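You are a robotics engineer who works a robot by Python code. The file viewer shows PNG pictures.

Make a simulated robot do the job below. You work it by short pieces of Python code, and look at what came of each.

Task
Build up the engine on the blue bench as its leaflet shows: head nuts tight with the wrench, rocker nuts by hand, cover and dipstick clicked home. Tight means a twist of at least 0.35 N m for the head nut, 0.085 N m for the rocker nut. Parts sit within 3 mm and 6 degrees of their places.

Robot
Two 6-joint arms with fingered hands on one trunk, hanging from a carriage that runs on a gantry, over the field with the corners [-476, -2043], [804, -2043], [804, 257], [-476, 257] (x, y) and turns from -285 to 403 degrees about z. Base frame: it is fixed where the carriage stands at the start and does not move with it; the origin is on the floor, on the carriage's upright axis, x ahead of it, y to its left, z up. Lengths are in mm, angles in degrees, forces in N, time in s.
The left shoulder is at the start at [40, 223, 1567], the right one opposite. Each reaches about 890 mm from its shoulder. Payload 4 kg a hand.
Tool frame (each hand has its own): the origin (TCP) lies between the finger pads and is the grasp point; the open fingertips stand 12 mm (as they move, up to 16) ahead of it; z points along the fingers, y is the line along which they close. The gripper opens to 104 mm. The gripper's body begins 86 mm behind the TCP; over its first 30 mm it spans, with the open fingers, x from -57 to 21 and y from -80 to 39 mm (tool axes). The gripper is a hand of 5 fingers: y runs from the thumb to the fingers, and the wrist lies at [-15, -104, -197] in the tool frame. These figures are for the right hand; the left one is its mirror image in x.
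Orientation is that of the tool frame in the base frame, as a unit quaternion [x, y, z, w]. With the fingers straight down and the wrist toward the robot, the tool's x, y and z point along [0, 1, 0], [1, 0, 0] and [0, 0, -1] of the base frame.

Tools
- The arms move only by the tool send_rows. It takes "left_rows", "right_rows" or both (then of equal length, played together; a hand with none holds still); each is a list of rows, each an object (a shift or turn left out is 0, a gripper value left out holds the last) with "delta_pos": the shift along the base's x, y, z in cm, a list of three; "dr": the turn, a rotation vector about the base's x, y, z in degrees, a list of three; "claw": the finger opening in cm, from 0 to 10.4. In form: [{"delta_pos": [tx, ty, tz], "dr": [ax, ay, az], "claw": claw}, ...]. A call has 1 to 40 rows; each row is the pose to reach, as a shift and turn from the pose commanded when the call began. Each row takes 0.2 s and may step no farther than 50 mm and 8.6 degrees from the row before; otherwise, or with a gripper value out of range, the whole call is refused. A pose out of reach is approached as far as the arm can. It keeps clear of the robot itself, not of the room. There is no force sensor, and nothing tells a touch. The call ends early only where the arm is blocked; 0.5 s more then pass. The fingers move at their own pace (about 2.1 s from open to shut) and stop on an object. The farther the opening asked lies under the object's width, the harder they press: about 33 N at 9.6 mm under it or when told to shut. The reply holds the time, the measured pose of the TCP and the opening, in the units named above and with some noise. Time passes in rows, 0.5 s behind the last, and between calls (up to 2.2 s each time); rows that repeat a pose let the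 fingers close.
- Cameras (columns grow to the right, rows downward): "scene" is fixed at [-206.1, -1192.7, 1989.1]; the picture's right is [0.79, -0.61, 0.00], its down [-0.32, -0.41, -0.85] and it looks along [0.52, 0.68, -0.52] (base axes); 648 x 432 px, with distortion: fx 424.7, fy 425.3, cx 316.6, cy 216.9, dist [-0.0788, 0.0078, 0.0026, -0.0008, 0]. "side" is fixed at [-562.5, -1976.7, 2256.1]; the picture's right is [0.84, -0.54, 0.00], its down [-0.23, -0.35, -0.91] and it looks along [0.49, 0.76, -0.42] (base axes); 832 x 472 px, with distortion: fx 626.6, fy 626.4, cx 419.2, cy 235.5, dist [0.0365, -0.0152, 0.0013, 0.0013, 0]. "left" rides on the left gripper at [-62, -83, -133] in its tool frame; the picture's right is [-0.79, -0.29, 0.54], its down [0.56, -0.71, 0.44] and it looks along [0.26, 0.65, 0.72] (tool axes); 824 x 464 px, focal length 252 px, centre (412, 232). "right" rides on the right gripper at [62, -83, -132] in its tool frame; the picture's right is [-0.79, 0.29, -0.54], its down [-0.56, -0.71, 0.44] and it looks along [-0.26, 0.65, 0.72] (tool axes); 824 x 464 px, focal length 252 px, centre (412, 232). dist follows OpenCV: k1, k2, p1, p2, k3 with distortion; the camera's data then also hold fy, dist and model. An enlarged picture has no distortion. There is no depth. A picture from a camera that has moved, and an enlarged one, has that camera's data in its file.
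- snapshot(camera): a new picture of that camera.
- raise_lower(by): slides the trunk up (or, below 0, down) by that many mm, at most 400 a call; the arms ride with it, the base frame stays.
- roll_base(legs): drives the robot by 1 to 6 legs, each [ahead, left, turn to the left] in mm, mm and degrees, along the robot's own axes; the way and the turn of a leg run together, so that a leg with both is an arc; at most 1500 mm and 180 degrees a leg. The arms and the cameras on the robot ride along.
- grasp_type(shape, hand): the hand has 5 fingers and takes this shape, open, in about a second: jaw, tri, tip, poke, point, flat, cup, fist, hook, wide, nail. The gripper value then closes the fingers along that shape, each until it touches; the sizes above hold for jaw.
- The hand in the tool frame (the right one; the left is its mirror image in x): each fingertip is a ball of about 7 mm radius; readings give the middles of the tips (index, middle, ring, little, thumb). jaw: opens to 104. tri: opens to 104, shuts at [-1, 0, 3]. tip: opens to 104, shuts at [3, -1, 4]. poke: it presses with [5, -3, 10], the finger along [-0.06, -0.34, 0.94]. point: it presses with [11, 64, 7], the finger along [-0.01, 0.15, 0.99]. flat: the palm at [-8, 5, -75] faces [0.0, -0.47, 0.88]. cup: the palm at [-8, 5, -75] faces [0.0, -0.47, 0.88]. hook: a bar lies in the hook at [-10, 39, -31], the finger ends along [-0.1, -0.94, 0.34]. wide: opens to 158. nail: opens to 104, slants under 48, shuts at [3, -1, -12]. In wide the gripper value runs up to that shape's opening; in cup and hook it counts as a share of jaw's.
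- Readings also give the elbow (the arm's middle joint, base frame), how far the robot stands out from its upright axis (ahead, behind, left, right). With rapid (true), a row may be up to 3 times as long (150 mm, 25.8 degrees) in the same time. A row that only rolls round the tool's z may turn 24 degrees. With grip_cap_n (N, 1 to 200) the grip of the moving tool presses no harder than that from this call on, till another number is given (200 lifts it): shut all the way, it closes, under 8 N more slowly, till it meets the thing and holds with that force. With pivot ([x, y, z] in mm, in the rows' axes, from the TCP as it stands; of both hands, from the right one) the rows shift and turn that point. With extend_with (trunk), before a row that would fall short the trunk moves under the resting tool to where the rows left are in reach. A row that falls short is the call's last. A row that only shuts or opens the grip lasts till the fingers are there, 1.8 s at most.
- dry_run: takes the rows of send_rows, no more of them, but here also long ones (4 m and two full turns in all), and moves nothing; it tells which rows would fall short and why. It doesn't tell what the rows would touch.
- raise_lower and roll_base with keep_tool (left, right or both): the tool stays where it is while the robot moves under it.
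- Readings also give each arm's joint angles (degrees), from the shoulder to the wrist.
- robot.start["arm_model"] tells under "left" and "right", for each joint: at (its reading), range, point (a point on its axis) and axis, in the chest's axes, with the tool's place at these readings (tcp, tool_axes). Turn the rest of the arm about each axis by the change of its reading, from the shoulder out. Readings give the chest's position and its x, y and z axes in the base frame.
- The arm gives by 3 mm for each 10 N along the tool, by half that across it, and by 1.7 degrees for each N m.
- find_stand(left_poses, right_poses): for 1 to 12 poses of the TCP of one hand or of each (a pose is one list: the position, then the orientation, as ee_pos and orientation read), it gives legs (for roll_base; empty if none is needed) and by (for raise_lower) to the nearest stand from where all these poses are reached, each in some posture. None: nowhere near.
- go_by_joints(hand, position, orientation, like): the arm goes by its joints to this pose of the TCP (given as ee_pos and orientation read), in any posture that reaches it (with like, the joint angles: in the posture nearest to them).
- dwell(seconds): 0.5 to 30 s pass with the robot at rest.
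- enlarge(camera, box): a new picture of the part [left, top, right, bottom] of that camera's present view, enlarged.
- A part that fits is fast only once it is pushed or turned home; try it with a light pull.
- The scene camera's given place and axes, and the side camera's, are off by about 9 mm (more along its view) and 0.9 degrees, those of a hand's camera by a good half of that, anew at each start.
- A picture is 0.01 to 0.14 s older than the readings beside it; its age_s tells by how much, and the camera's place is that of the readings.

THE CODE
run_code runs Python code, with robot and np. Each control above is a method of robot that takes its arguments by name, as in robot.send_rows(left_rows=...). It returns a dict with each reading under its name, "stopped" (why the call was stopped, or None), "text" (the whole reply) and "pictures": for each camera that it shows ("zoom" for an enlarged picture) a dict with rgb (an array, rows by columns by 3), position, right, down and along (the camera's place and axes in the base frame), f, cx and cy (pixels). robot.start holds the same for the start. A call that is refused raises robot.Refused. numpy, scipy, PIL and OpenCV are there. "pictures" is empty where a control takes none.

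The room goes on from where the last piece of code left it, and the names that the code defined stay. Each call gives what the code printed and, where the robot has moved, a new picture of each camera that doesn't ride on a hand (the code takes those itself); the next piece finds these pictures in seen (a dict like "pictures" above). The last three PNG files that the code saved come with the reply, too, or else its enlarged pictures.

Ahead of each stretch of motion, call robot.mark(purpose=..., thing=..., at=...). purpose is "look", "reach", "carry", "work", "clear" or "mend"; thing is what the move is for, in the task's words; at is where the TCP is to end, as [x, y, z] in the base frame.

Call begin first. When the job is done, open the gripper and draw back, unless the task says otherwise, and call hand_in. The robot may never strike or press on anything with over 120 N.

Request:
begin()

```text
The code runs in /workdir/runs/start0.
t: 0.0
left_ee_pos: [621.4, -32.4, 981.0]
left_orientation: [0.707, 0.707, 0.0, 0.0]
left_finger_gap: 103.6
left_shape: jaw
left_fingertips: [[-10.8, 57.8, 3.4], [9.9, 59.1, 3.5], [30.5, 58.3, -0.2], [55.2, 54.7, -18.1], [-0.3, -60.2, 1.7]]
left_joint angles: [40.9, -17.0, 0.0, 25.6, 148.4, 33.7, -151.7]
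left_elbow: [277.5, 124.7, 1338.5]
right_ee_pos: [378.2, -379.1, 1205.7]
right_orientation: [0.707, 0.707, 0.0, 0.0]
right_finger_gap: 103.6
right_shape: jaw
right_fingertips: [[10.4, 58.6, 2.6], [-9.5, 58.7, 3.5], [-30.6, 59.5, -0.6], [-55.0, 54.7, -18.4], [0.2, -58.3, 2.0]]
right_joint angles: [-37.5, 74.4, 0.0, 135.0, 19.4, -51.0, 61.3]
right_elbow: [7.8, -554.9, 1472.9]
trunk travel left (down, up): [-740.0, 60.0]
robot x, y, heading: [-0.2, 2.9, -0.3]
stands out: [698.0, 94.0, 292.0, 633.0]
chest position: [0.0, 0.6, 1566.4]
chest axes: [[1.0, 0.0, 0.0], [0.0, 1.0, 0.0], [0.0, 0.0, 1.0]]
at 0 s; pictures: scene, side
```

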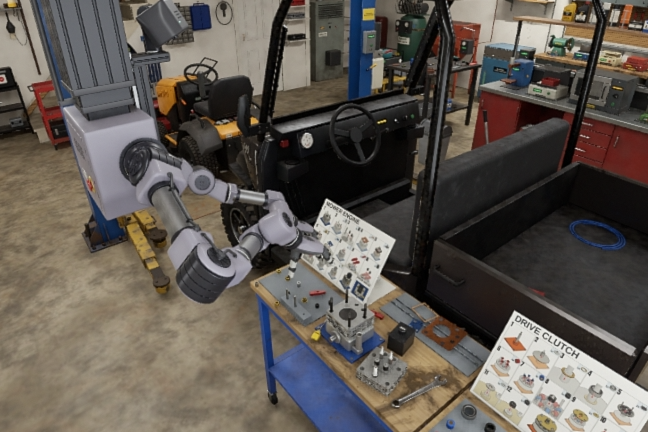

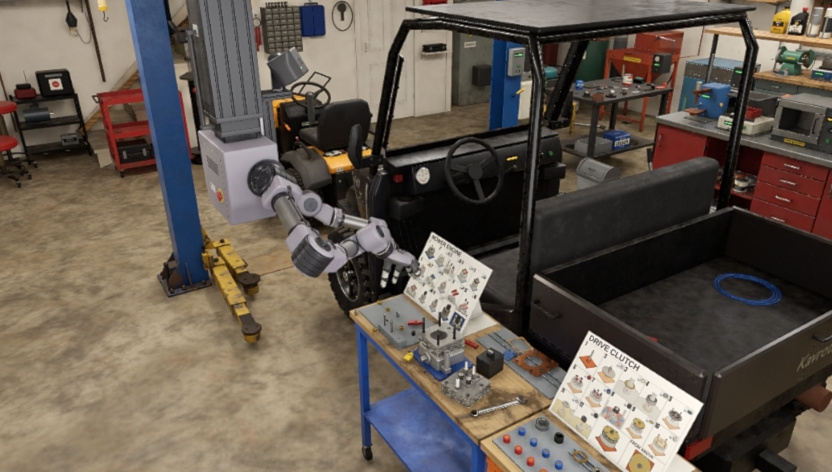

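```python
from PIL import Image
import json
def save(p,name):
    Image.fromarray(p['rgb']).save(name)
print(robot.start.keys())
print(robot.start['arm_model'])
r=robot.enlarge(camera='side',box=[395,225,505,345]); save(r['pictures']['zoom'],'a.png'); print(r['text'])
r=robot.enlarge(camera='scene',box=[295,190,405,310]); save(r['pictures']['zoom'],'b.png')
r=robot.enlarge(camera='scene',box=[240,240,500,432]); save(r['pictures']['zoom'],'c.png')
```

```text
dict_keys(['stopped', 'text', 't', 'left_ee_pos', 'left_orientation', 'left_finger_gap', 'left_shape', 'left_fingertips', 'left_joint angles', 'left_elbow', 'right_ee_pos', 'right_orientation', 'right_finger_gap', 'right_shape', 'right_fingertips', 'right_joint angles', 'right_elbow', 'trunk travel left (down, up)', 'robot x, y, heading', 'stands out', 'chest position', 'chest axes', 'pictures', 'arm_model'])
{'left': {'at': [40.87, -16.96, 0.0, 25.58, 148.4, 33.73, -151.73], 'range': [[-66.0, 170.0], [-23.0, 147.0], [0.0, 0.0], [2.0, 144.0], [-164.0, 164.0], [-115.0, 115.0], [-172.0, 172.0]], 'point': [[40.0, 152.4, 0.0], [40.0, 223.0, 0.0], [104.6, 192.9, -74.7], [278.3, 122.6, -229.1], [353.9, 92.8, -293.0], [517.3, -17.5, -388.5], [550.4, -17.5, -432.4]], 'axis': [[0.0, -1.0, 0.0], [0.7562, 0.0, 0.6543], [0.0, 0.0, 0.0], [-0.1908, -0.9565, 0.2205], [-0.891, 0.2631, 0.37], [0.3784, 0.8807, 0.285], [-0.6018, 0.0001, 0.7987]], 'slides': [False, False, False, False, False, False, False], 'tcp': [621.8, -32.6, -585.8], 'tool_axes': [[0.0001, 1.0, 0.0], [1.0, -0.0001, 0.0], [0.0, 0.0, -1.0]]}, 'right': {'at': [-37.5, 74.35, 0.0, 135.04, 19.35, -50.96, 61.32], 'range': [[-66.0, 170.0], [-23.0, 147.0], [0.0, 0.0], [2.0, 144.0], [-164.0, 164.0], [-115.0, 115.0], [-172.0, 172.0]], 'point': [[40.0, -152.3, 0.0], [40.0, -223.0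, 0.0], [23.0, -322.4, -22.1], [7.5, -554.4, -92.1], [87.9, -507.6, -137.2], [273.9, -394.5, -162.7], [307.0, -394.5, -206.6]], 'axis': [[0.0, -1.0, 0.0], [-0.7934, 0.0, 0.6087], [0.0, 0.0, 0.0], [0.5861, -0.2697, 0.764], [0.6768, 0.6814, -0.2787], [0.7006, -0.48, 0.5279], [0.6018, 0.0, -0.7986]], 'slides': [False, False, False, False, False, False, False], 'tcp': [378.3, -379.5, -360.0], 'tool_axes': [[0.0, 1.0, 0.0], [1.0, 0.0, 0.0], [0.0, 0.0, -1.0]]}}
3.95 times; it has an f, cx and cy of its own
at 0 s; pictures: a.png, b.png, c.png
```

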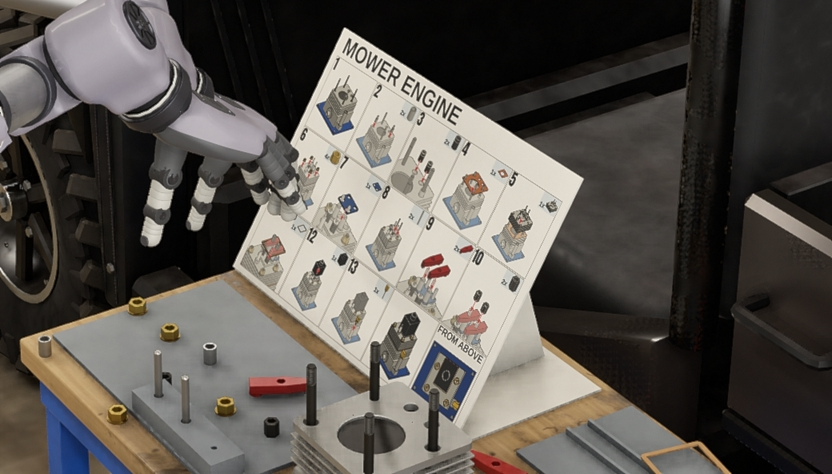

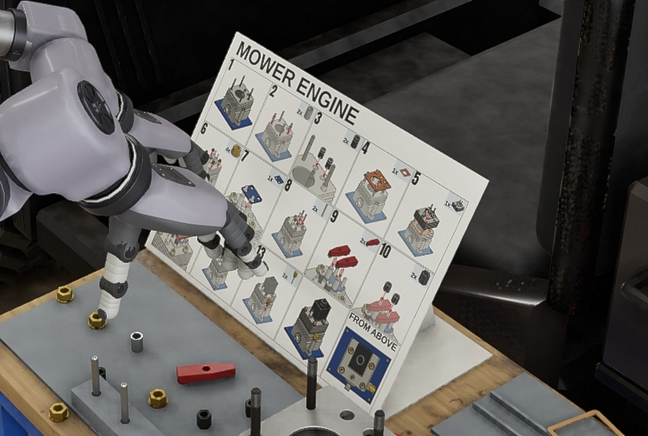

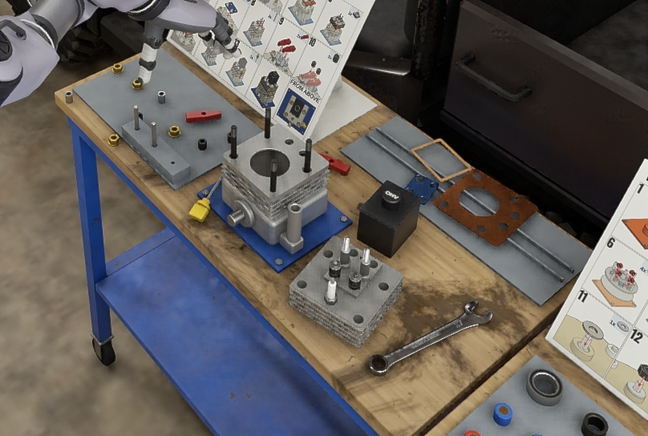

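```python
r=robot.snapshot(camera='left'); save(r['pictures']['left'],'a.png'); print({k:v for k,v in r['pictures']['left'].items() if k!='rgb'})
r=robot.snapshot(camera='right'); save(r['pictures']['right'],'b.png');print({k:v for k,v in r['pictures']['right'].items() if k!='rgb'})
r=robot.enlarge(camera='side',box=[400,228,500,340]); save(r['pictures']['zoom'],'c.png');print({k:v for k,v in r['pictures']['zoom'].items() if k!='rgb'})
```

```text
{'position': array([ 540.1,  -95.5, 1113.5]), 'right': array([-0.2894, -0.7881, -0.5432]), 'down': array([-0.7057,  0.5591, -0.4352]), 'along': array([ 0.6467,  0.2575, -0.7179]), 'f': 252.0, 'cx': 412.0, 'cy': 232.0, 'age_s': 0.026}
{'position': array([ 295.4, -318.5, 1337.8]), 'right': array([ 0.2874, -0.7887,  0.5435]), 'down': array([-0.7065, -0.5577, -0.4356]), 'along': array([ 0.6467, -0.2588, -0.7175]), 'f': 252.0, 'cx': 412.0, 'cy': 232.0, 'age_s': 0.049}
{'position': array([ -562.5, -1976.7,  2256.1]), 'right': array([ 0.8415, -0.5402,  0.    ]), 'down': array([-0.2266, -0.353 , -0.9078]), 'along': array([ 0.4904,  0.7639, -0.4195]), 'f': 2652.9, 'cx': 285.8, 'cy': 31.8, 'age_s': 0.051}
at 0 s; pictures: a.png, b.png, c.png
```

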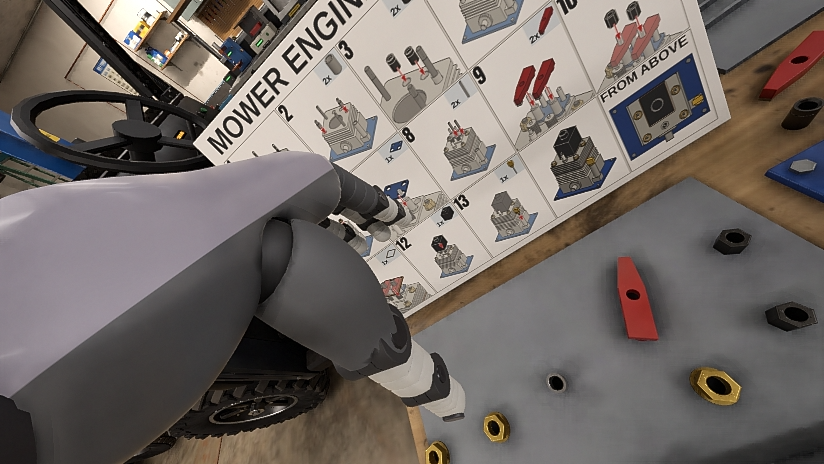

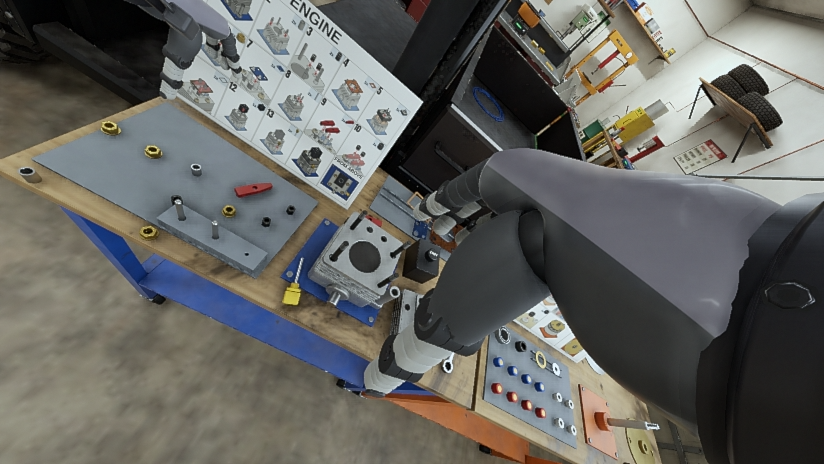

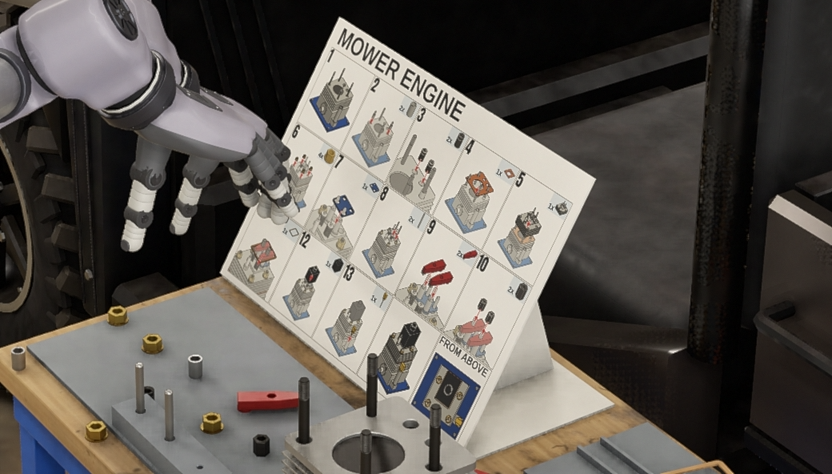

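```python
def Z(cam,box,name):
    r=robot.enlarge(camera=cam,box=box); p=r['pictures']['zoom']; save(p,name); return p
Z('left',[270,30,490,170],'a.png')
Z('left',[490,0,730,150],'b.png')
Z('left',[350,110,600,280],'c.png');
```

```text
at 0 s; pictures: a.png, b.png, c.png
```

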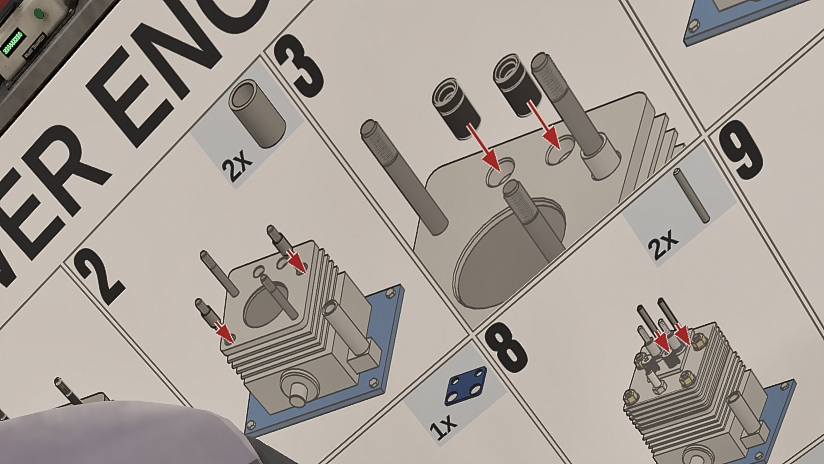

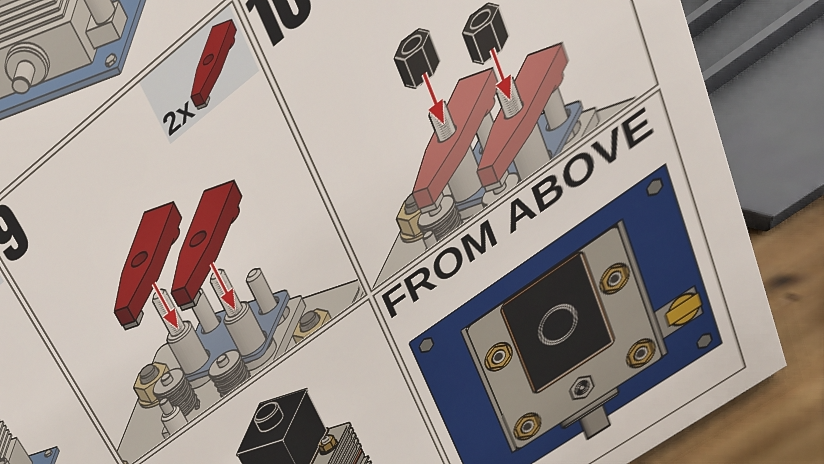

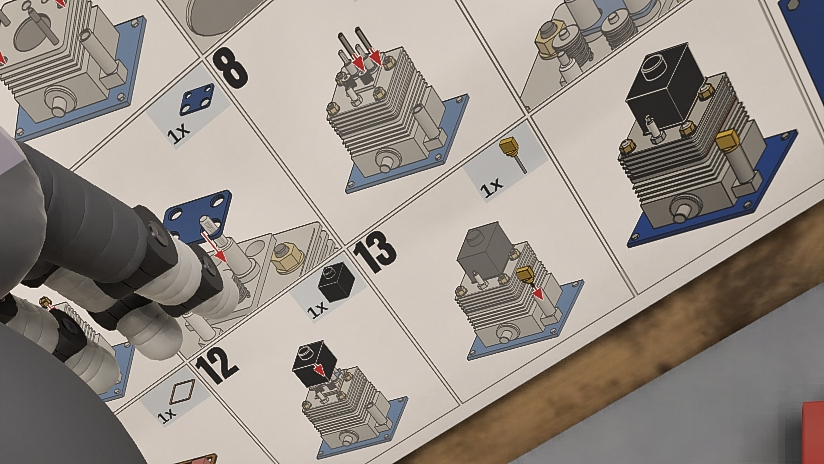

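```python
Z('right',[200,0,330,100],'a.png')
Z('right',[290,50,420,150],'b.png')
Z('right',[165,40,305,150],'c.png');
```

```text
at 0 s; pictures: a.png, b.png, c.png
```

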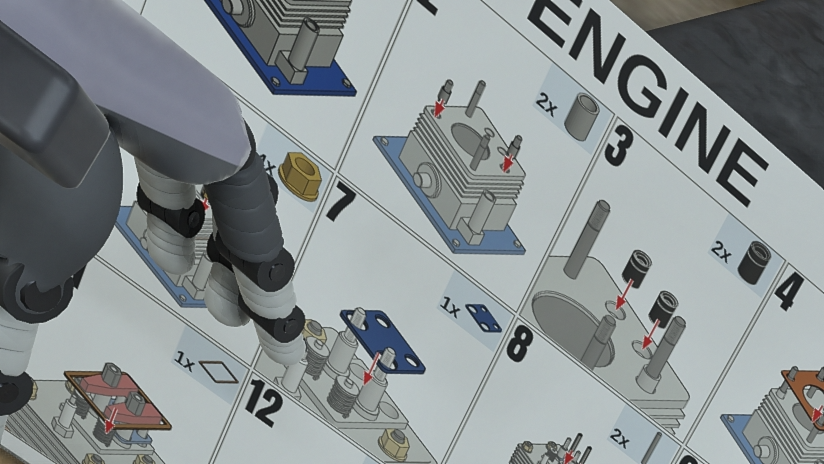

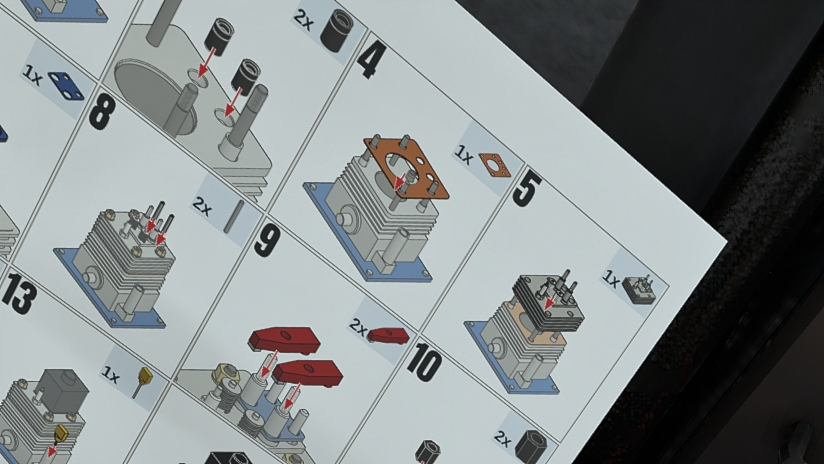

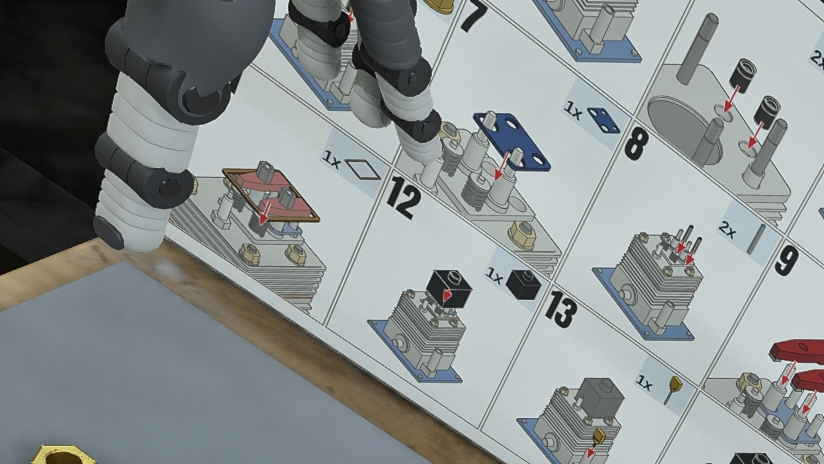

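```python
Z('side',[345,285,455,365],'a.png')
Z('side',[395,315,505,395],'b.png')
Z('side',[460,315,575,395],'c.png');
```

```text
at 0 s; pictures: a.png, b.png, c.png
```

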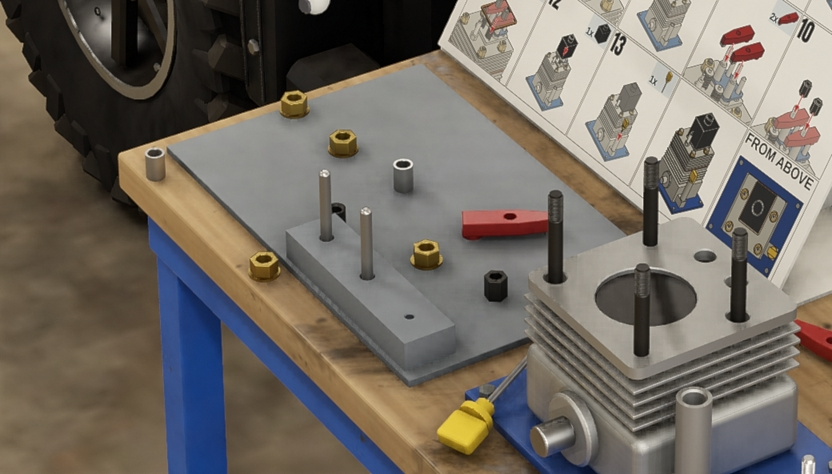

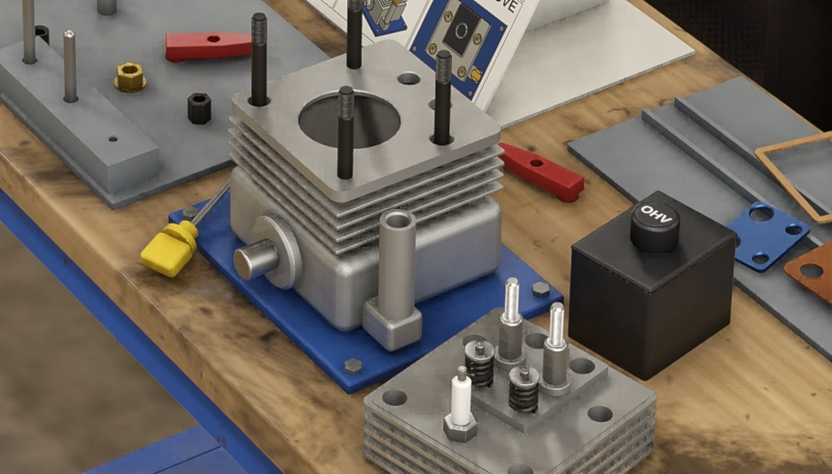

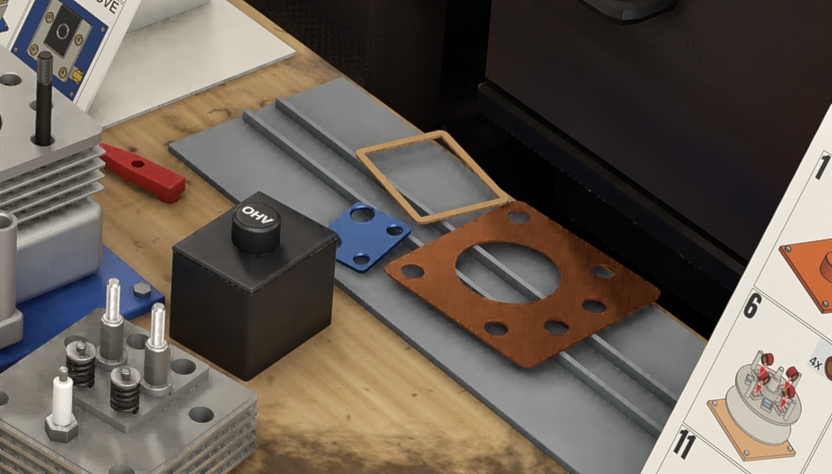

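```python
Z('scene',[245,255,355,330],'a.png')
Z('scene',[305,290,415,365],'b.png')
Z('scene',[380,285,490,385],'c.png');
```

```text
at 0 s; pictures: a.png, b.png, c.png
```

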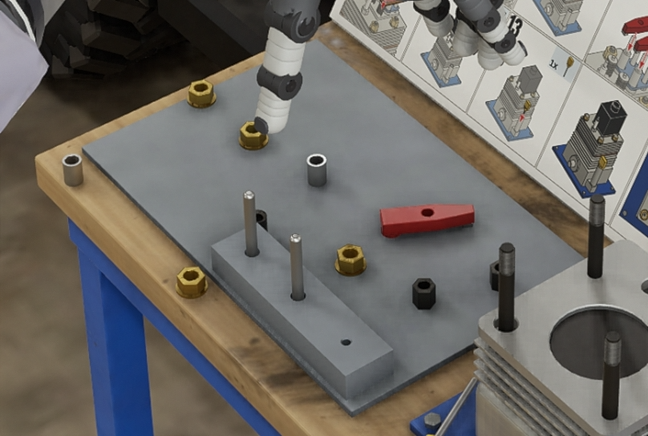

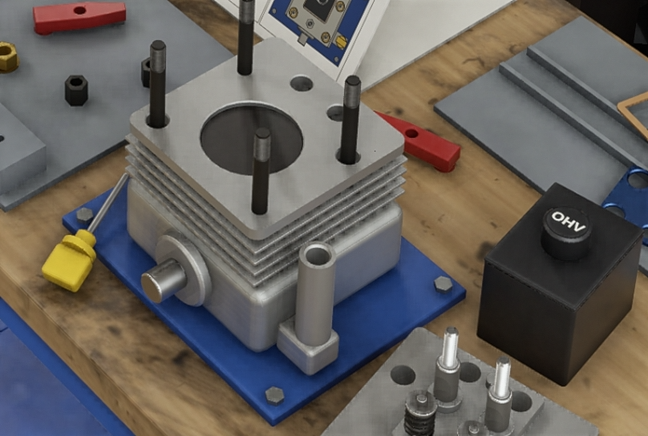

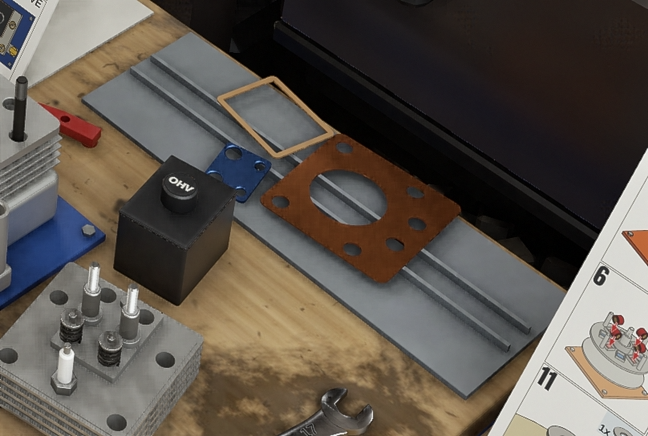

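```python
Z('scene',[345,335,455,415],'a.png')
Z('right',[0,90,300,290],'b.png')
Z('right',[260,190,460,330],'c.png');
```

```text
at 0 s; pictures: a.png, b.png, c.png
```

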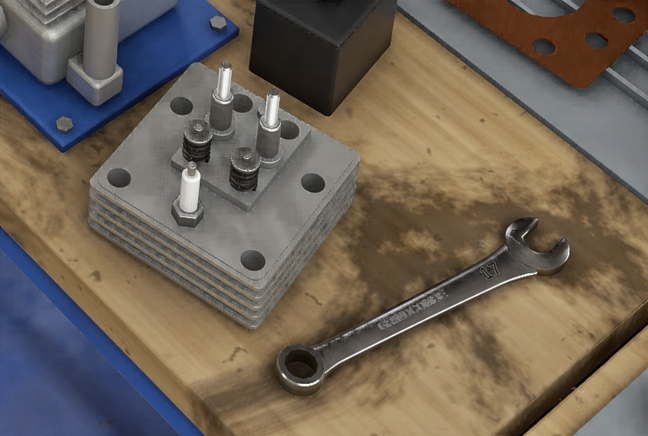

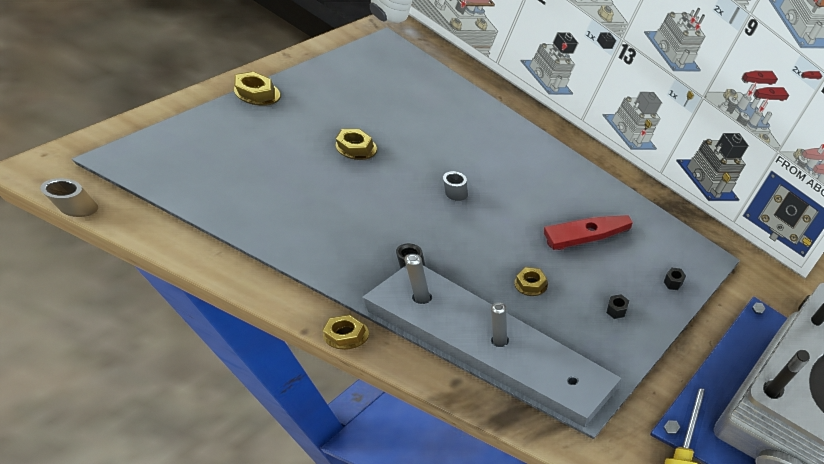

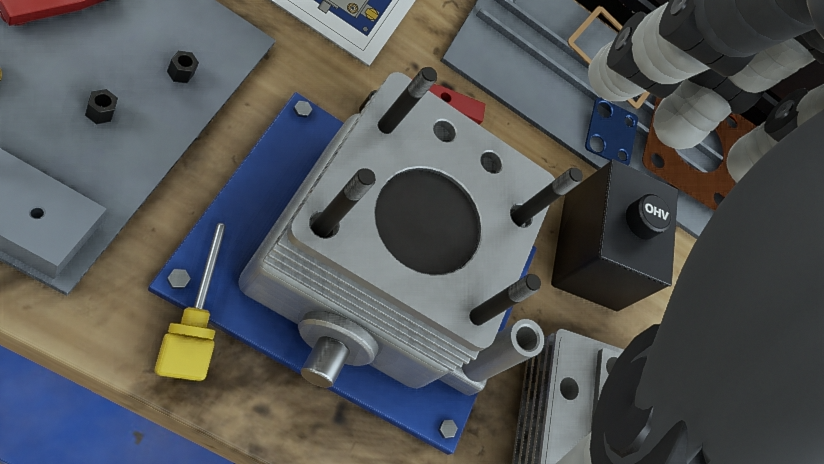

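```python
import cv2, pickle
from scipy.spatial.transform import Rotation as Rot
from scipy.optimize import least_squares
from PIL import ImageDraw
np.set_printoptions(precision=2,suppress=True,linewidth=160)
PICS={}
LAST=dict(robot.start)
def keep(pid,cam,p,r):
    q={k:(np.array(v) if k in('position','right','down','along') else v) for k,v in p.items()}
    q['cam']=cam
    if cam in('left','right'):
        src=r if (cam+'_ee_pos') in r else LAST
        q['tp']=np.array(src[cam+'_ee_pos'],float); q['tq']=np.array(src[cam+'_orientation'],float)
    PICS[pid]=q; return q
def ZZ(pid,cam,box,name=None):
    r=robot.enlarge(camera=cam,box=[int(round(b)) for b in box]); q=keep(pid,cam,r['pictures']['zoom'],r)
    if name: save(q,name)
    return q
def SN(pid,cam,name=None):
    r=robot.snapshot(camera=cam); q=keep(pid,cam,r['pictures'][cam],r)
    if name: save(q,name)
    return q
r=robot.enlarge(camera='right',box=[260,190,460,330]); print(r.keys(), r['pictures']['zoom'].keys())
r=robot.snapshot(camera='right'); print(r.keys()); print(r['text'])
ZZ('S1','side',[345,285,455,365]);ZZ('S2','side',[395,315,505,395]);ZZ('S3','side',[460,315,575,395])
ZZ('C1','scene',[245,255,355,330]);ZZ('C2','scene',[305,290,415,365]);ZZ('C3','scene',[380,285,490,385]);ZZ('C4','scene',[345,335,455,415])
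ZZ('R1','right',[0,90,300,290]);ZZ('R2','right',[260,190,460,330])
SN('L0','left')
ZZ('S4','side',[430,350,540,425],'a.png')
ZZ('L1','left',[680,10,824,140],'b.png')
ZZ('L2','left',[520,200,824,420],'c.png')
for k,q in PICS.items(): print(k,q['rgb'].shape,q['position'],q['along'],q['f'],q['cx'],q['cy'])
```

```text
dict_keys(['stopped', 'text', '3.31 times; it has an f, cx and cy of its own', 'pictures']) dict_keys(['position', 'right', 'down', 'along', 'f', 'cx', 'cy', 'age_s', 'rgb'])
dict_keys(['stopped', 'text', 'taken', 'pictures'])
taken
S1 (474, 832, 3) [ -562.5 -1976.7  2256.1] [ 0.49  0.76 -0.42] 3718.3 530.1 -293.5
S2 (474, 832, 3) [ -562.5 -1976.7  2256.1] [ 0.49  0.76 -0.42] 3722.1 233.6 -471.3
S3 (474, 832, 3) [ -562.5 -1976.7  2256.1] [ 0.49  0.76 -0.42] 3718.3 -164.9 -469.9
C1 (436, 648, 3) [ -206.1 -1192.7  1989.1] [ 0.52  0.68 -0.52] 2455.5 420.5 -220.3
C2 (436, 648, 3) [ -206.1 -1192.7  1989.1] [ 0.52  0.68 -0.52] 2421.0 73.0 -416.5
C3 (436, 648, 3) [ -206.1 -1192.7  1989.1] [ 0.52  0.68 -0.52] 1790.1 -185.1 -287.5
C4 (436, 648, 3) [ -206.1 -1192.7  1989.1] [ 0.52  0.68 -0.52] 2211.3 -119.8 -617.0
R1 (464, 824, 3) [ 295.4 -318.5 1337.8] [ 0.65 -0.26 -0.72] 584.7 955.8 329.4
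R2 (464, 824, 3) [ 295.4 -318.5 1337.8] [ 0.65 -0.26 -0.72] 835.3 584.3 139.2
L0 (464, 824, 3) [ 540.1  -95.5 1113.5] [ 0.65  0.26 -0.72] 252.0 412.0 232.0
S4 (474, 832, 3) [ -562.5 -1976.7  2256.1] [ 0.49  0.76 -0.42] 3977.9 0.1 -724.5
L1 (464, 824, 3) [ 540.1  -95.5 1113.5] [ 0.65  0.26 -0.72] 899.5 -646.5 792.4
L2 (464, 824, 3) [ 540.1  -95.5 1113.5] [ 0.65  0.26 -0.72] 531.5 -44.9 67.5
at 0 s; pictures: a.png, b.png, c.png
```

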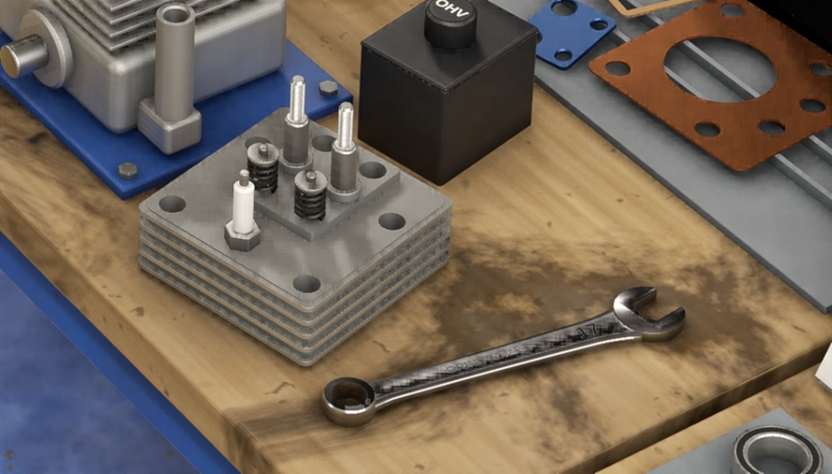

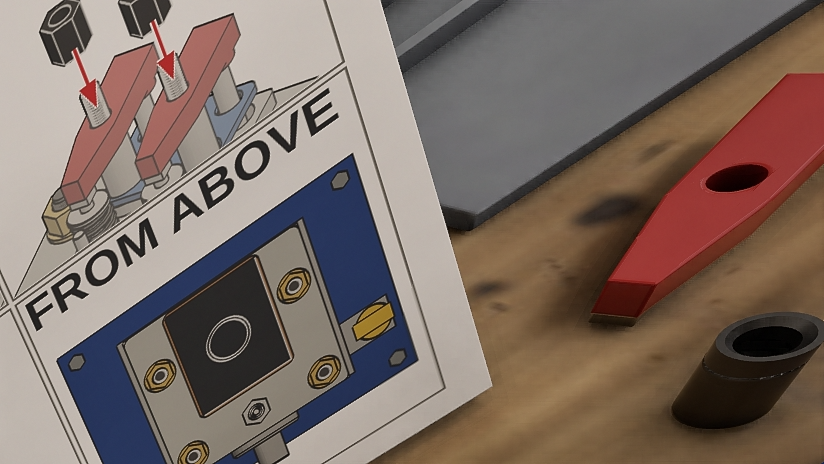

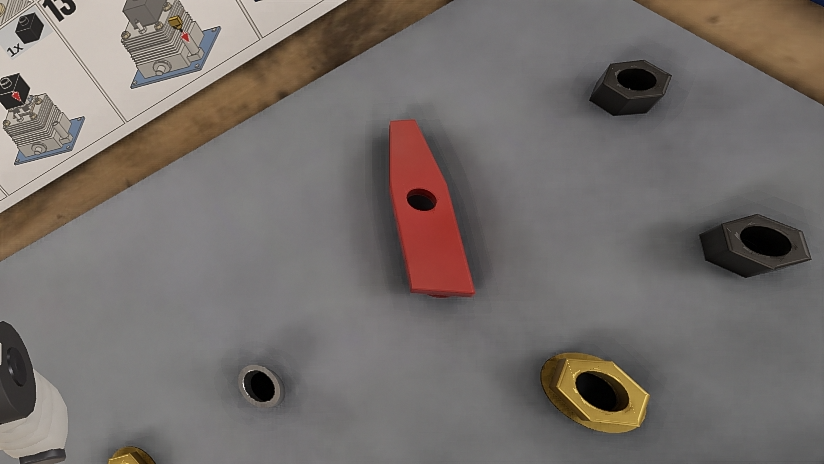

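```python
OBS=[]
def add(pid,**kw):
    global OBS
    for k,v in kw.items():
        OBS=[o for o in OBS if not(o[0]==pid and o[1]==k)]
        OBS.append((pid,k,float(v[0]),float(v[1])))
add('R1',N1=(253,82),N2=(354,139),N3=(531,277),N4=(343,326),V1=(63,188),V2=(455,180),T1=(409,251),K1=(591,227),B1=(618,301),B2=(676,274),P1=(413,260),P2=(498,309),HH=(572,381),bFL=(672,426),bBL=(759,307),sA=(802,356))
add('S1',N1=(294,96),N2=(343,135),N3=(426,246),N4=(264,258),V1=(154,151),V2=(403,163),T1=(338,207),K1=(510,216),B1=(495,276),P1=(325,173),P2=(366,211),HH=(409,316),sA=(555,194),sB=(651,160),sC=(740,232),sD=(642,267),h1=(705,256),tube=(693,396),bFL=(486,388))
add('C1',N1=(201,87),N2=(253,129),N3=(350,253),N4=(191,275),V1=(72,160),V2=(316,160),K1=(427,212),B1=(423,285),P1=(249,195),P2=(295,238),HH=(346,342),sA=(507,247),sB=(597,200),sD=(613,336),bFL=(431,418))
add('C2',sA=(157,45),sC=(352,80),sD=(262,133),h1=(301,83),tube=(317,254),bFL=(84,213),bFR=(274,394),bBR=(443,283),knob=(567,221),K2=(410,133),B1=(76,81),K1=(78,13))
add('S2',sA=(259,17),sC=(444,54),sD=(346,90),h1=(408,78),tube=(398,217),bFR=(353,364),bBR=(541,287),knob=(655,212),K2=(536,164))
add('R2',sA=(366,177),sB=(429,74),sC=(574,175),sD=(532,282),h1=(444,131),h2=(490,161),tube=(527,336),bFL=(179,277),bBL=(303,107),bFR=(449,428),knob=(656,213),B1=(101,100),B2=(184,61),K2=(446,97),HH=(37,213))
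add('L0',N1=(437,454),N2=(496,427),bBL=(803,165))
add('L2',V2=(259,386),N3=(602,391),K1=(421,199),B1=(766,241),B2=(637,78))
add('L1',K2=(737,177),T2=(771,337))
CAMS=['scene','side','left','right']
CAL={c:np.zeros(6) for c in CAMS}   # dp (cam frame, mm), rotvec (rad)
VOFF={}
def camR(q): 
    M=np.stack([q['right'],q['down'],q['along']],1); U,_,Vt=np.linalg.svd(M); return U@Vt
def vkey(q): return q.get('view') or (q['cam'],)+tuple(np.round(q['position'],0))
def pose(q,cal=None,voff=None):
    c=(cal or CAL)[q['cam']]
    if 'R0' not in q: q['R0']=camR(q)
    R0=q['R0']; 
    p=q['position']+R0@c[:3]; R=R0@Rot.from_rotvec(c[3:6]).as_matrix()
    v=(VOFF if voff is None else voff).get(vkey(q))
    if v is not None:
        p=p+v[:3]; R=Rot.from_rotvec(v[3:]).as_matrix()@R
    return p,R
def proj(q,X,cal=None,voff=None):
    if isinstance(q,str): q=PICS[q]
    p,R=pose(q,cal,voff); Y=(np.asarray(X,float)-p)@R
    return np.stack([q['cx']+q['f']*Y[...,0]/Y[...,2],q['cy']+q['f']*Y[...,1]/Y[...,2]],-1)
def ray(q,u,v):
    if isinstance(q,str): q=PICS[q]
    p,R=pose(q); d=R@np.array([(u-q['cx'])/q['f'],(v-q['cy'])/q['f'],1.]); return p,d/np.linalg.norm(d)
def onz(q,u,v,z):
    p,d=ray(q,u,v); return p+d*(z-p[2])/d[2]
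def tri(lst):
    A=np.zeros((3,3));b=np.zeros(3)
    for pid,u,v in lst:
        p,d=ray(pid,u,v); M=np.eye(3)-np.outer(d,d); A+=M;b+=M@p
    return np.linalg.solve(A,b)
PTS={}
def BA(verbose=True):
    names=sorted({o[1] for o in OBS}); 
    names=[n for n in names if len({vkey(PICS[o[0]]) for o in OBS if o[1]==n})>=2]
    obs=[o for o in OBS if o[1] in names]
    X0=np.array([tri([(o[0],o[2],o[3]) for o in obs if o[1]==n]) for n in names])
    idx={n:i for i,n in enumerate(names)}
    by={}
    for o in obs: by.setdefault(o[0],[]).append(o)
    def res(x):
        cal={c:x[6*i:6*i+6] for i,c in enumerate(CAMS)}; X=x[24:].reshape(-1,3); out=[]
        for pid,l in by.items():
            out.append(((proj(pid,X[[idx[o[1]] for o in l]],cal)-np.array([o[2:] for o in l]))/1.2).ravel())
        for c in CAMS:
            s=(6,np.radians(.6)) if c in('scene','side') else (3,np.radians(.35))
            out+= [cal[c][:3]/s[0],cal[c][3:]/s[1]]
        return np.concatenate(out)
    s=least_squares(res,np.concatenate([CAL[c] for c in CAMS]+[X0.ravel()]),x_scale='jac',loss='soft_l1')
    for i,c in enumerate(CAMS): CAL[c]=s.x[6*i:6*i+6]
    for n,X in zip(names,s.x[24:].reshape(-1,3)): PTS[n]=X
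    if verbose:
        for c in CAMS: print(c,CAL[c][:3],np.degrees(CAL[c][3:]))
        for n in names: print(n,PTS[n],[ (o[0],round(float(np.linalg.norm(proj(o[0],PTS[n])-o[2:])),1)) for o in obs if o[1]==n])
BA()
```

```text
scene [ -0.22   0.15 -11.58] [ 0.16 -0.15  0.21]
side [0.93 0.24 8.04] [-0.63 -0.11 -0.26]
left [-0.5  -0.79  3.11] [ 0.11 -0.28  0.03]
right [ 0.18  1.5  -2.37] [-0.29  0.03 -0.04]
B1 [ 540.   -212.75  848.02] [('R1', 1.2), ('S1', 1.2), ('C1', 0.4), ('C2', 0.6), ('R2', 1.0), ('L2', 0.3)]
B2 [ 592.26 -231.24  848.03] [('R1', 0.3), ('R2', 0.9), ('L2', 0.5)]
HH [ 463.83 -229.23  853.05] [('R1', 0.4), ('S1', 0.4), ('C1', 0.3), ('R2', 0.4)]
K1 [ 588.54 -154.23  844.89] [('R1', 0.3), ('S1', 0.1), ('C1', 0.9), ('C2', 2.8), ('L2', 0.6)]
K2 [ 692.34 -383.32  839.64] [('C2', 1.1), ('S2', 0.6), ('R2', 1.6), ('L1', 0.1)]
N1 [542.58  65.42 841.85] [('R1', 0.5), ('S1', 0.5), ('C1', 0.1), ('L0', 2.0)]
N2 [544.79  -0.94 843.27] [('R1', 0.3), ('S1', 0.3), ('C1', 0.3), ('L0', 0.1)]
N3 [ 522.   -152.94  843.51] [('R1', 0.2), ('S1', 0.4), ('C1', 0.7), ('L2', 0.4)]
N4 [428.17 -97.05 835.6 ] [('R1', 0.0), ('S1', 0.2), ('C1', 0.2)]
P1 [ 463.87 -120.06  903.62] [('R1', 0.2), ('S1', 0.1), ('C1', 0.1)]
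P2 [ 463.54 -174.69  903.98] [('R1', 0.4), ('S1', 0.4), ('C1', 0.4)]
T1 [489.26 -89.61 850.93] [('R1', 0.9), ('S1', 1.3)]
V1 [421.17  49.04 844.55] [('R1', 0.4), ('S1', 1.0), ('C1', 0.6)]
V2 [555.89 -65.49 850.64] [('R1', 1.6), ('S1', 0.6), ('C1', 0.4), ('L2', 1.1)]
bBL [ 617.18 -304.81  837.98] [('R1', 0.2), ('R2', 0.2), ('L0', 0.3)]
bBR [ 617.34 -489.2   838.35] [('C2', 0.2), ('S2', 0.2)]
bFL [ 475.98 -305.19  838.29] [('R1', 0.5), ('S1', 1.1), ('C1', 0.7), ('C2', 0.0), ('R2', 0.9)]
bFR [ 476.39 -489.7   838.6 ] [('C2', 0.3), ('S2', 0.1), ('R2', 0.4)]
h1 [ 590.44 -380.21  940.26] [('S1', 0.6), ('C2', 0.2), ('S2', 0.4), ('R2', 0.1)]
knob [ 656.82 -546.04  913.54] [('C2', 0.3), ('S2', 1.1), ('R2', 1.8)]
sA [ 498.14 -349.8  1001.13] [('R1', 0.6), ('S1', 0.4), ('C1', 0.9), ('C2', 0.7), ('S2', 0.5), ('R2', 0.6)]
sB [ 569.38 -349.82 1001.28] [('S1', 0.4), ('C1', 1.1), ('R2', 0.6)]
sC [ 569.88 -444.22 1001.02] [('S1', 0.3), ('C2', 0.5), ('S2', 0.7), ('R2', 0.7)]
sD [ 498.63 -444.55 1001.32] [('S1', 0.4), ('C1', 0.9), ('C2', 0.4), ('S2', 0.1), ('R2', 0.1)]
tube [ 512.   -481.91  926.31] [('S1', 1.1), ('C2', 0.8), ('S2', 1.4), ('R2', 0.4)]
at 0 s; pictures: none, as the robot has not moved
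```

```python
AM=robot.start['arm_model']
def fk(h,q,full=False):
    m=AM[h]; R=np.eye(3); t=np.zeros(3); pts=[]; axs=[]
    for i in range(7):
        a=np.array(m['axis'][i],float); p=np.array(m['point'][i],float)
        pts.append(R@p+t); axs.append(R@a)
        if i==2: continue
        a=a/np.linalg.norm(a)
        Ri=Rot.from_rotvec(a*np.radians(q[i]-m['at'][i])).as_matrix(); ti=p-Ri@p
        t=R@ti+t; R=R@Ri
    P=R@np.array(m['tcp'])+t; RR=R@np.array(m['tool_axes']).T
    return (P,RR,np.array(pts),np.array(axs)) if full else (P,RR)
JI=[0,1,3,4,5,6]
def ik(h,P,R,q0,it=60):
    q=np.array(q0,float); rg=np.array(AM[h]['range'])
    for k in range(it):
        p,r,pts,axs=fk(h,q,True)
        e=np.concatenate([P-p,Rot.from_matrix(R@r.T).as_rotvec()*200])
        if np.linalg.norm(e)<0.05: break
        J=np.array([np.concatenate([np.cross(axs[i],p-pts[i]),axs[i]*200]) for i in JI]).T
        dq=np.degrees(np.linalg.solve(J.T@J+np.eye(6)*4,J.T@e))
        m=np.abs(dq).max()
        if m>15: dq*=15/m
        q[JI]+=dq; q=np.clip(q,rg[:,0],rg[:,1])
    return q,np.linalg.norm(e)
R0=np.array([[0,1,0],[1,0,0],[0,0,-1.]]).T
def Rz(a): return Rot.from_euler('z',a,degrees=True).as_matrix()
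def Ryaw(a): return Rz(a)@R0
def allik(h,P,R,n=30):
    rg=np.array(AM[h]['range']); rs=np.random.RandomState(0); out=[]
    for k in range(n):
        q,e=ik(h,P,R,rs.uniform(rg[:,0],rg[:,1]))
        if e<0.2 and not any(np.abs(q-o).max()<2 for o in out): out.append(q)
    return out
for h in('left','right'):
    print(h)
    for P in ([534,-397,980],[534,-150,980],[534,0,850]):
        print(' P',P)
        for yaw in range(-120,181,30):
            s=allik(h,np.array(P)-[0,0,1566.],Ryaw(yaw),12)
            print('   ',yaw,[np.round(x).astype(int).tolist() for x in s])
```

```text
left
 P [534, -397, 980]
    -120 []
    -90 []
    -60 []
    -30 []
    0 []
    30 []
    60 []
    90 []
    120 []
    150 []
    180 []
 P [534, -150, 980]
    -120 []
    -90 []
    -60 []
    -30 []
    0 []
    30 []
    60 []
    90 []
    120 []
    150 []
    180 []
 P [534, 0, 850]
    -120 []
    -90 []
    -60 []
    -30 []
    0 []
    30 []
    60 []
    90 []
    120 []
    150 []
    180 []
right
 P [534, -397, 980]
    -120 []
    -90 [[28, 2, 0, 42, -37, -73, 101]]
    -60 [[17, 4, 0, 58, -32, -59, 72]]
    -30 [[12, 9, 0, 68, -12, -48, 36]]
    0 [[12, 28, 0, 58, -138, 39, 157], [11, 16, 0, 71, 20, -46, -7]]
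    30 [[20, 28, 0, 41, -112, 49, 106], [18, 21, 0, 64, 48, -56, -49]]
    60 [[34, 22, 0, 39, 57, -71, -89]]
    90 []
    120 []
    150 []
    180 []
 P [534, -150, 980]
    -120 []
    -90 [[34, -20, 0, 25, -54, -79, 123]]
    -60 [[19, -20, 0, 49, -60, -65, 90]]
    -30 [[11, -19, 0, 63, -49, -49, 53]]
    0 [[9, -15, 0, 73, -19, -46, 6]]
    30 [[12, -8, 0, 75, 12, -56, -34]]
    60 [[22, 7, 0, 51, -134, 61, 100], [20, -3, 0, 67, 30, -70, -65]]
    90 [[36, 7, 0, 27, -135, 73, 68], [33, -2, 0, 47, 36, -82, -95]]
    120 []
    150 []
    180 []
 P [534, 0, 850]
    -120 []
    -90 []
    -60 []
    -30 []
    0 []
    30 []
    60 []
    90 []
    120 []
    150 []
    180 []
at 0 s; pictures: none, as the robot has not moved
```

```python
def yawrange(h,P,q0,y0=0,step=10,margin=3):
    rg=np.array(AM[h]['range'])
    q,e=ik(h,P,Ryaw(y0),q0,100)
    if e>0.3: return None
    out=[]
    for s in(-1,1):
        y=y0; qq=q.copy()
        while abs(y-y0)<300:
            q2,e=ik(h,P,Ryaw(y+s*step),qq,25)
            if e>0.3 or np.abs(q2-qq).max()>45: break
            y+=s*step; qq=q2
        out.append(y)
    return out,np.round(q).astype(int).tolist()
q0=[11,16,0,71,20,-46,-7]
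for dz in(-600,-500,-400,-300):
    print('dz',dz)
    for dx in(300,400,500,600):
        print('  dx',dx,[ (dy,(yawrange('right',np.array([dx,dy,dz]),q0) or [None])[0]) for dy in(-400,-300,-200,-100,0,100)])
```

```text
dz -600
  dx 300 [(-400, [-160, 140]), (-300, [-150, 130]), (-200, [-40, 130]), (-100, None), (0, None), (100, None)]
  dx 400 [(-400, [-170, 160]), (-300, [-170, 170]), (-200, [-160, 170]), (-100, None), (0, None), (100, None)]
  dx 500 [(-400, [-120, 70]), (-300, [-130, 100]), (-200, [-120, 110]), (-100, [-10, 110]), (0, None), (100, None)]
  dx 600 [(-400, [-70, 20]), (-300, [-70, 40]), (-200, [-60, 60]), (-100, [-40, 60]), (0, None), (100, None)]
dz -500
  dx 300 [(-400, [-120, 130]), (-300, [-120, 120]), (-200, [0, 100]), (-100, None), (0, None), (100, None)]
  dx 400 [(-400, [-120, 110]), (-300, [-120, 110]), (-200, [-10, 100]), (-100, None), (0, None), (100, None)]
  dx 500 [(-400, [-170, 120]), (-300, [-140, 120]), (-200, [-140, 120]), (-100, None), (0, None), (100, None)]
  dx 600 [(-400, [-100, 60]), (-300, [-110, 80]), (-200, [-100, 90]), (-100, [-10, 90]), (0, None), (100, None)]
dz -400
  dx 300 [(-400, None), (-300, None), (-200, None), (-100, None), (0, None), (100, None)]
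  dx 400 [(-400, [-100, 110]), (-300, [-100, 100]), (-200, None), (-100, None), (0, None), (100, None)]
  dx 500 [(-400, [-110, 90]), (-300, [-110, 90]), (-200, [-20, 90]), (-100, None), (0, None), (100, None)]
  dx 600 [(-400, [-130, 80]), (-300, [-130, 100]), (-200, [-120, 120]), (-100, None), (0, None), (100, None)]
dz -300
  dx 300 [(-400, None), (-300, None), (-200, None), (-100, None), (0, None), (100, None)]
  dx 400 [(-400, None), (-300, [-80, 100]), (-200, None), (-100, None), (0, None), (100, None)]
  dx 500 [(-400, [-80, 80]), (-300, [-90, 80]), (-200, [-10, 60]), (-100, None), (0, None), (100, None)]
  dx 600 [(-400, [-110, 100]), (-300, [-100, 80]), (-200, [-100, 80]), (-100, None), (0, None), (100, None)]
at 0 s; pictures: none, as the robot has not moved
```

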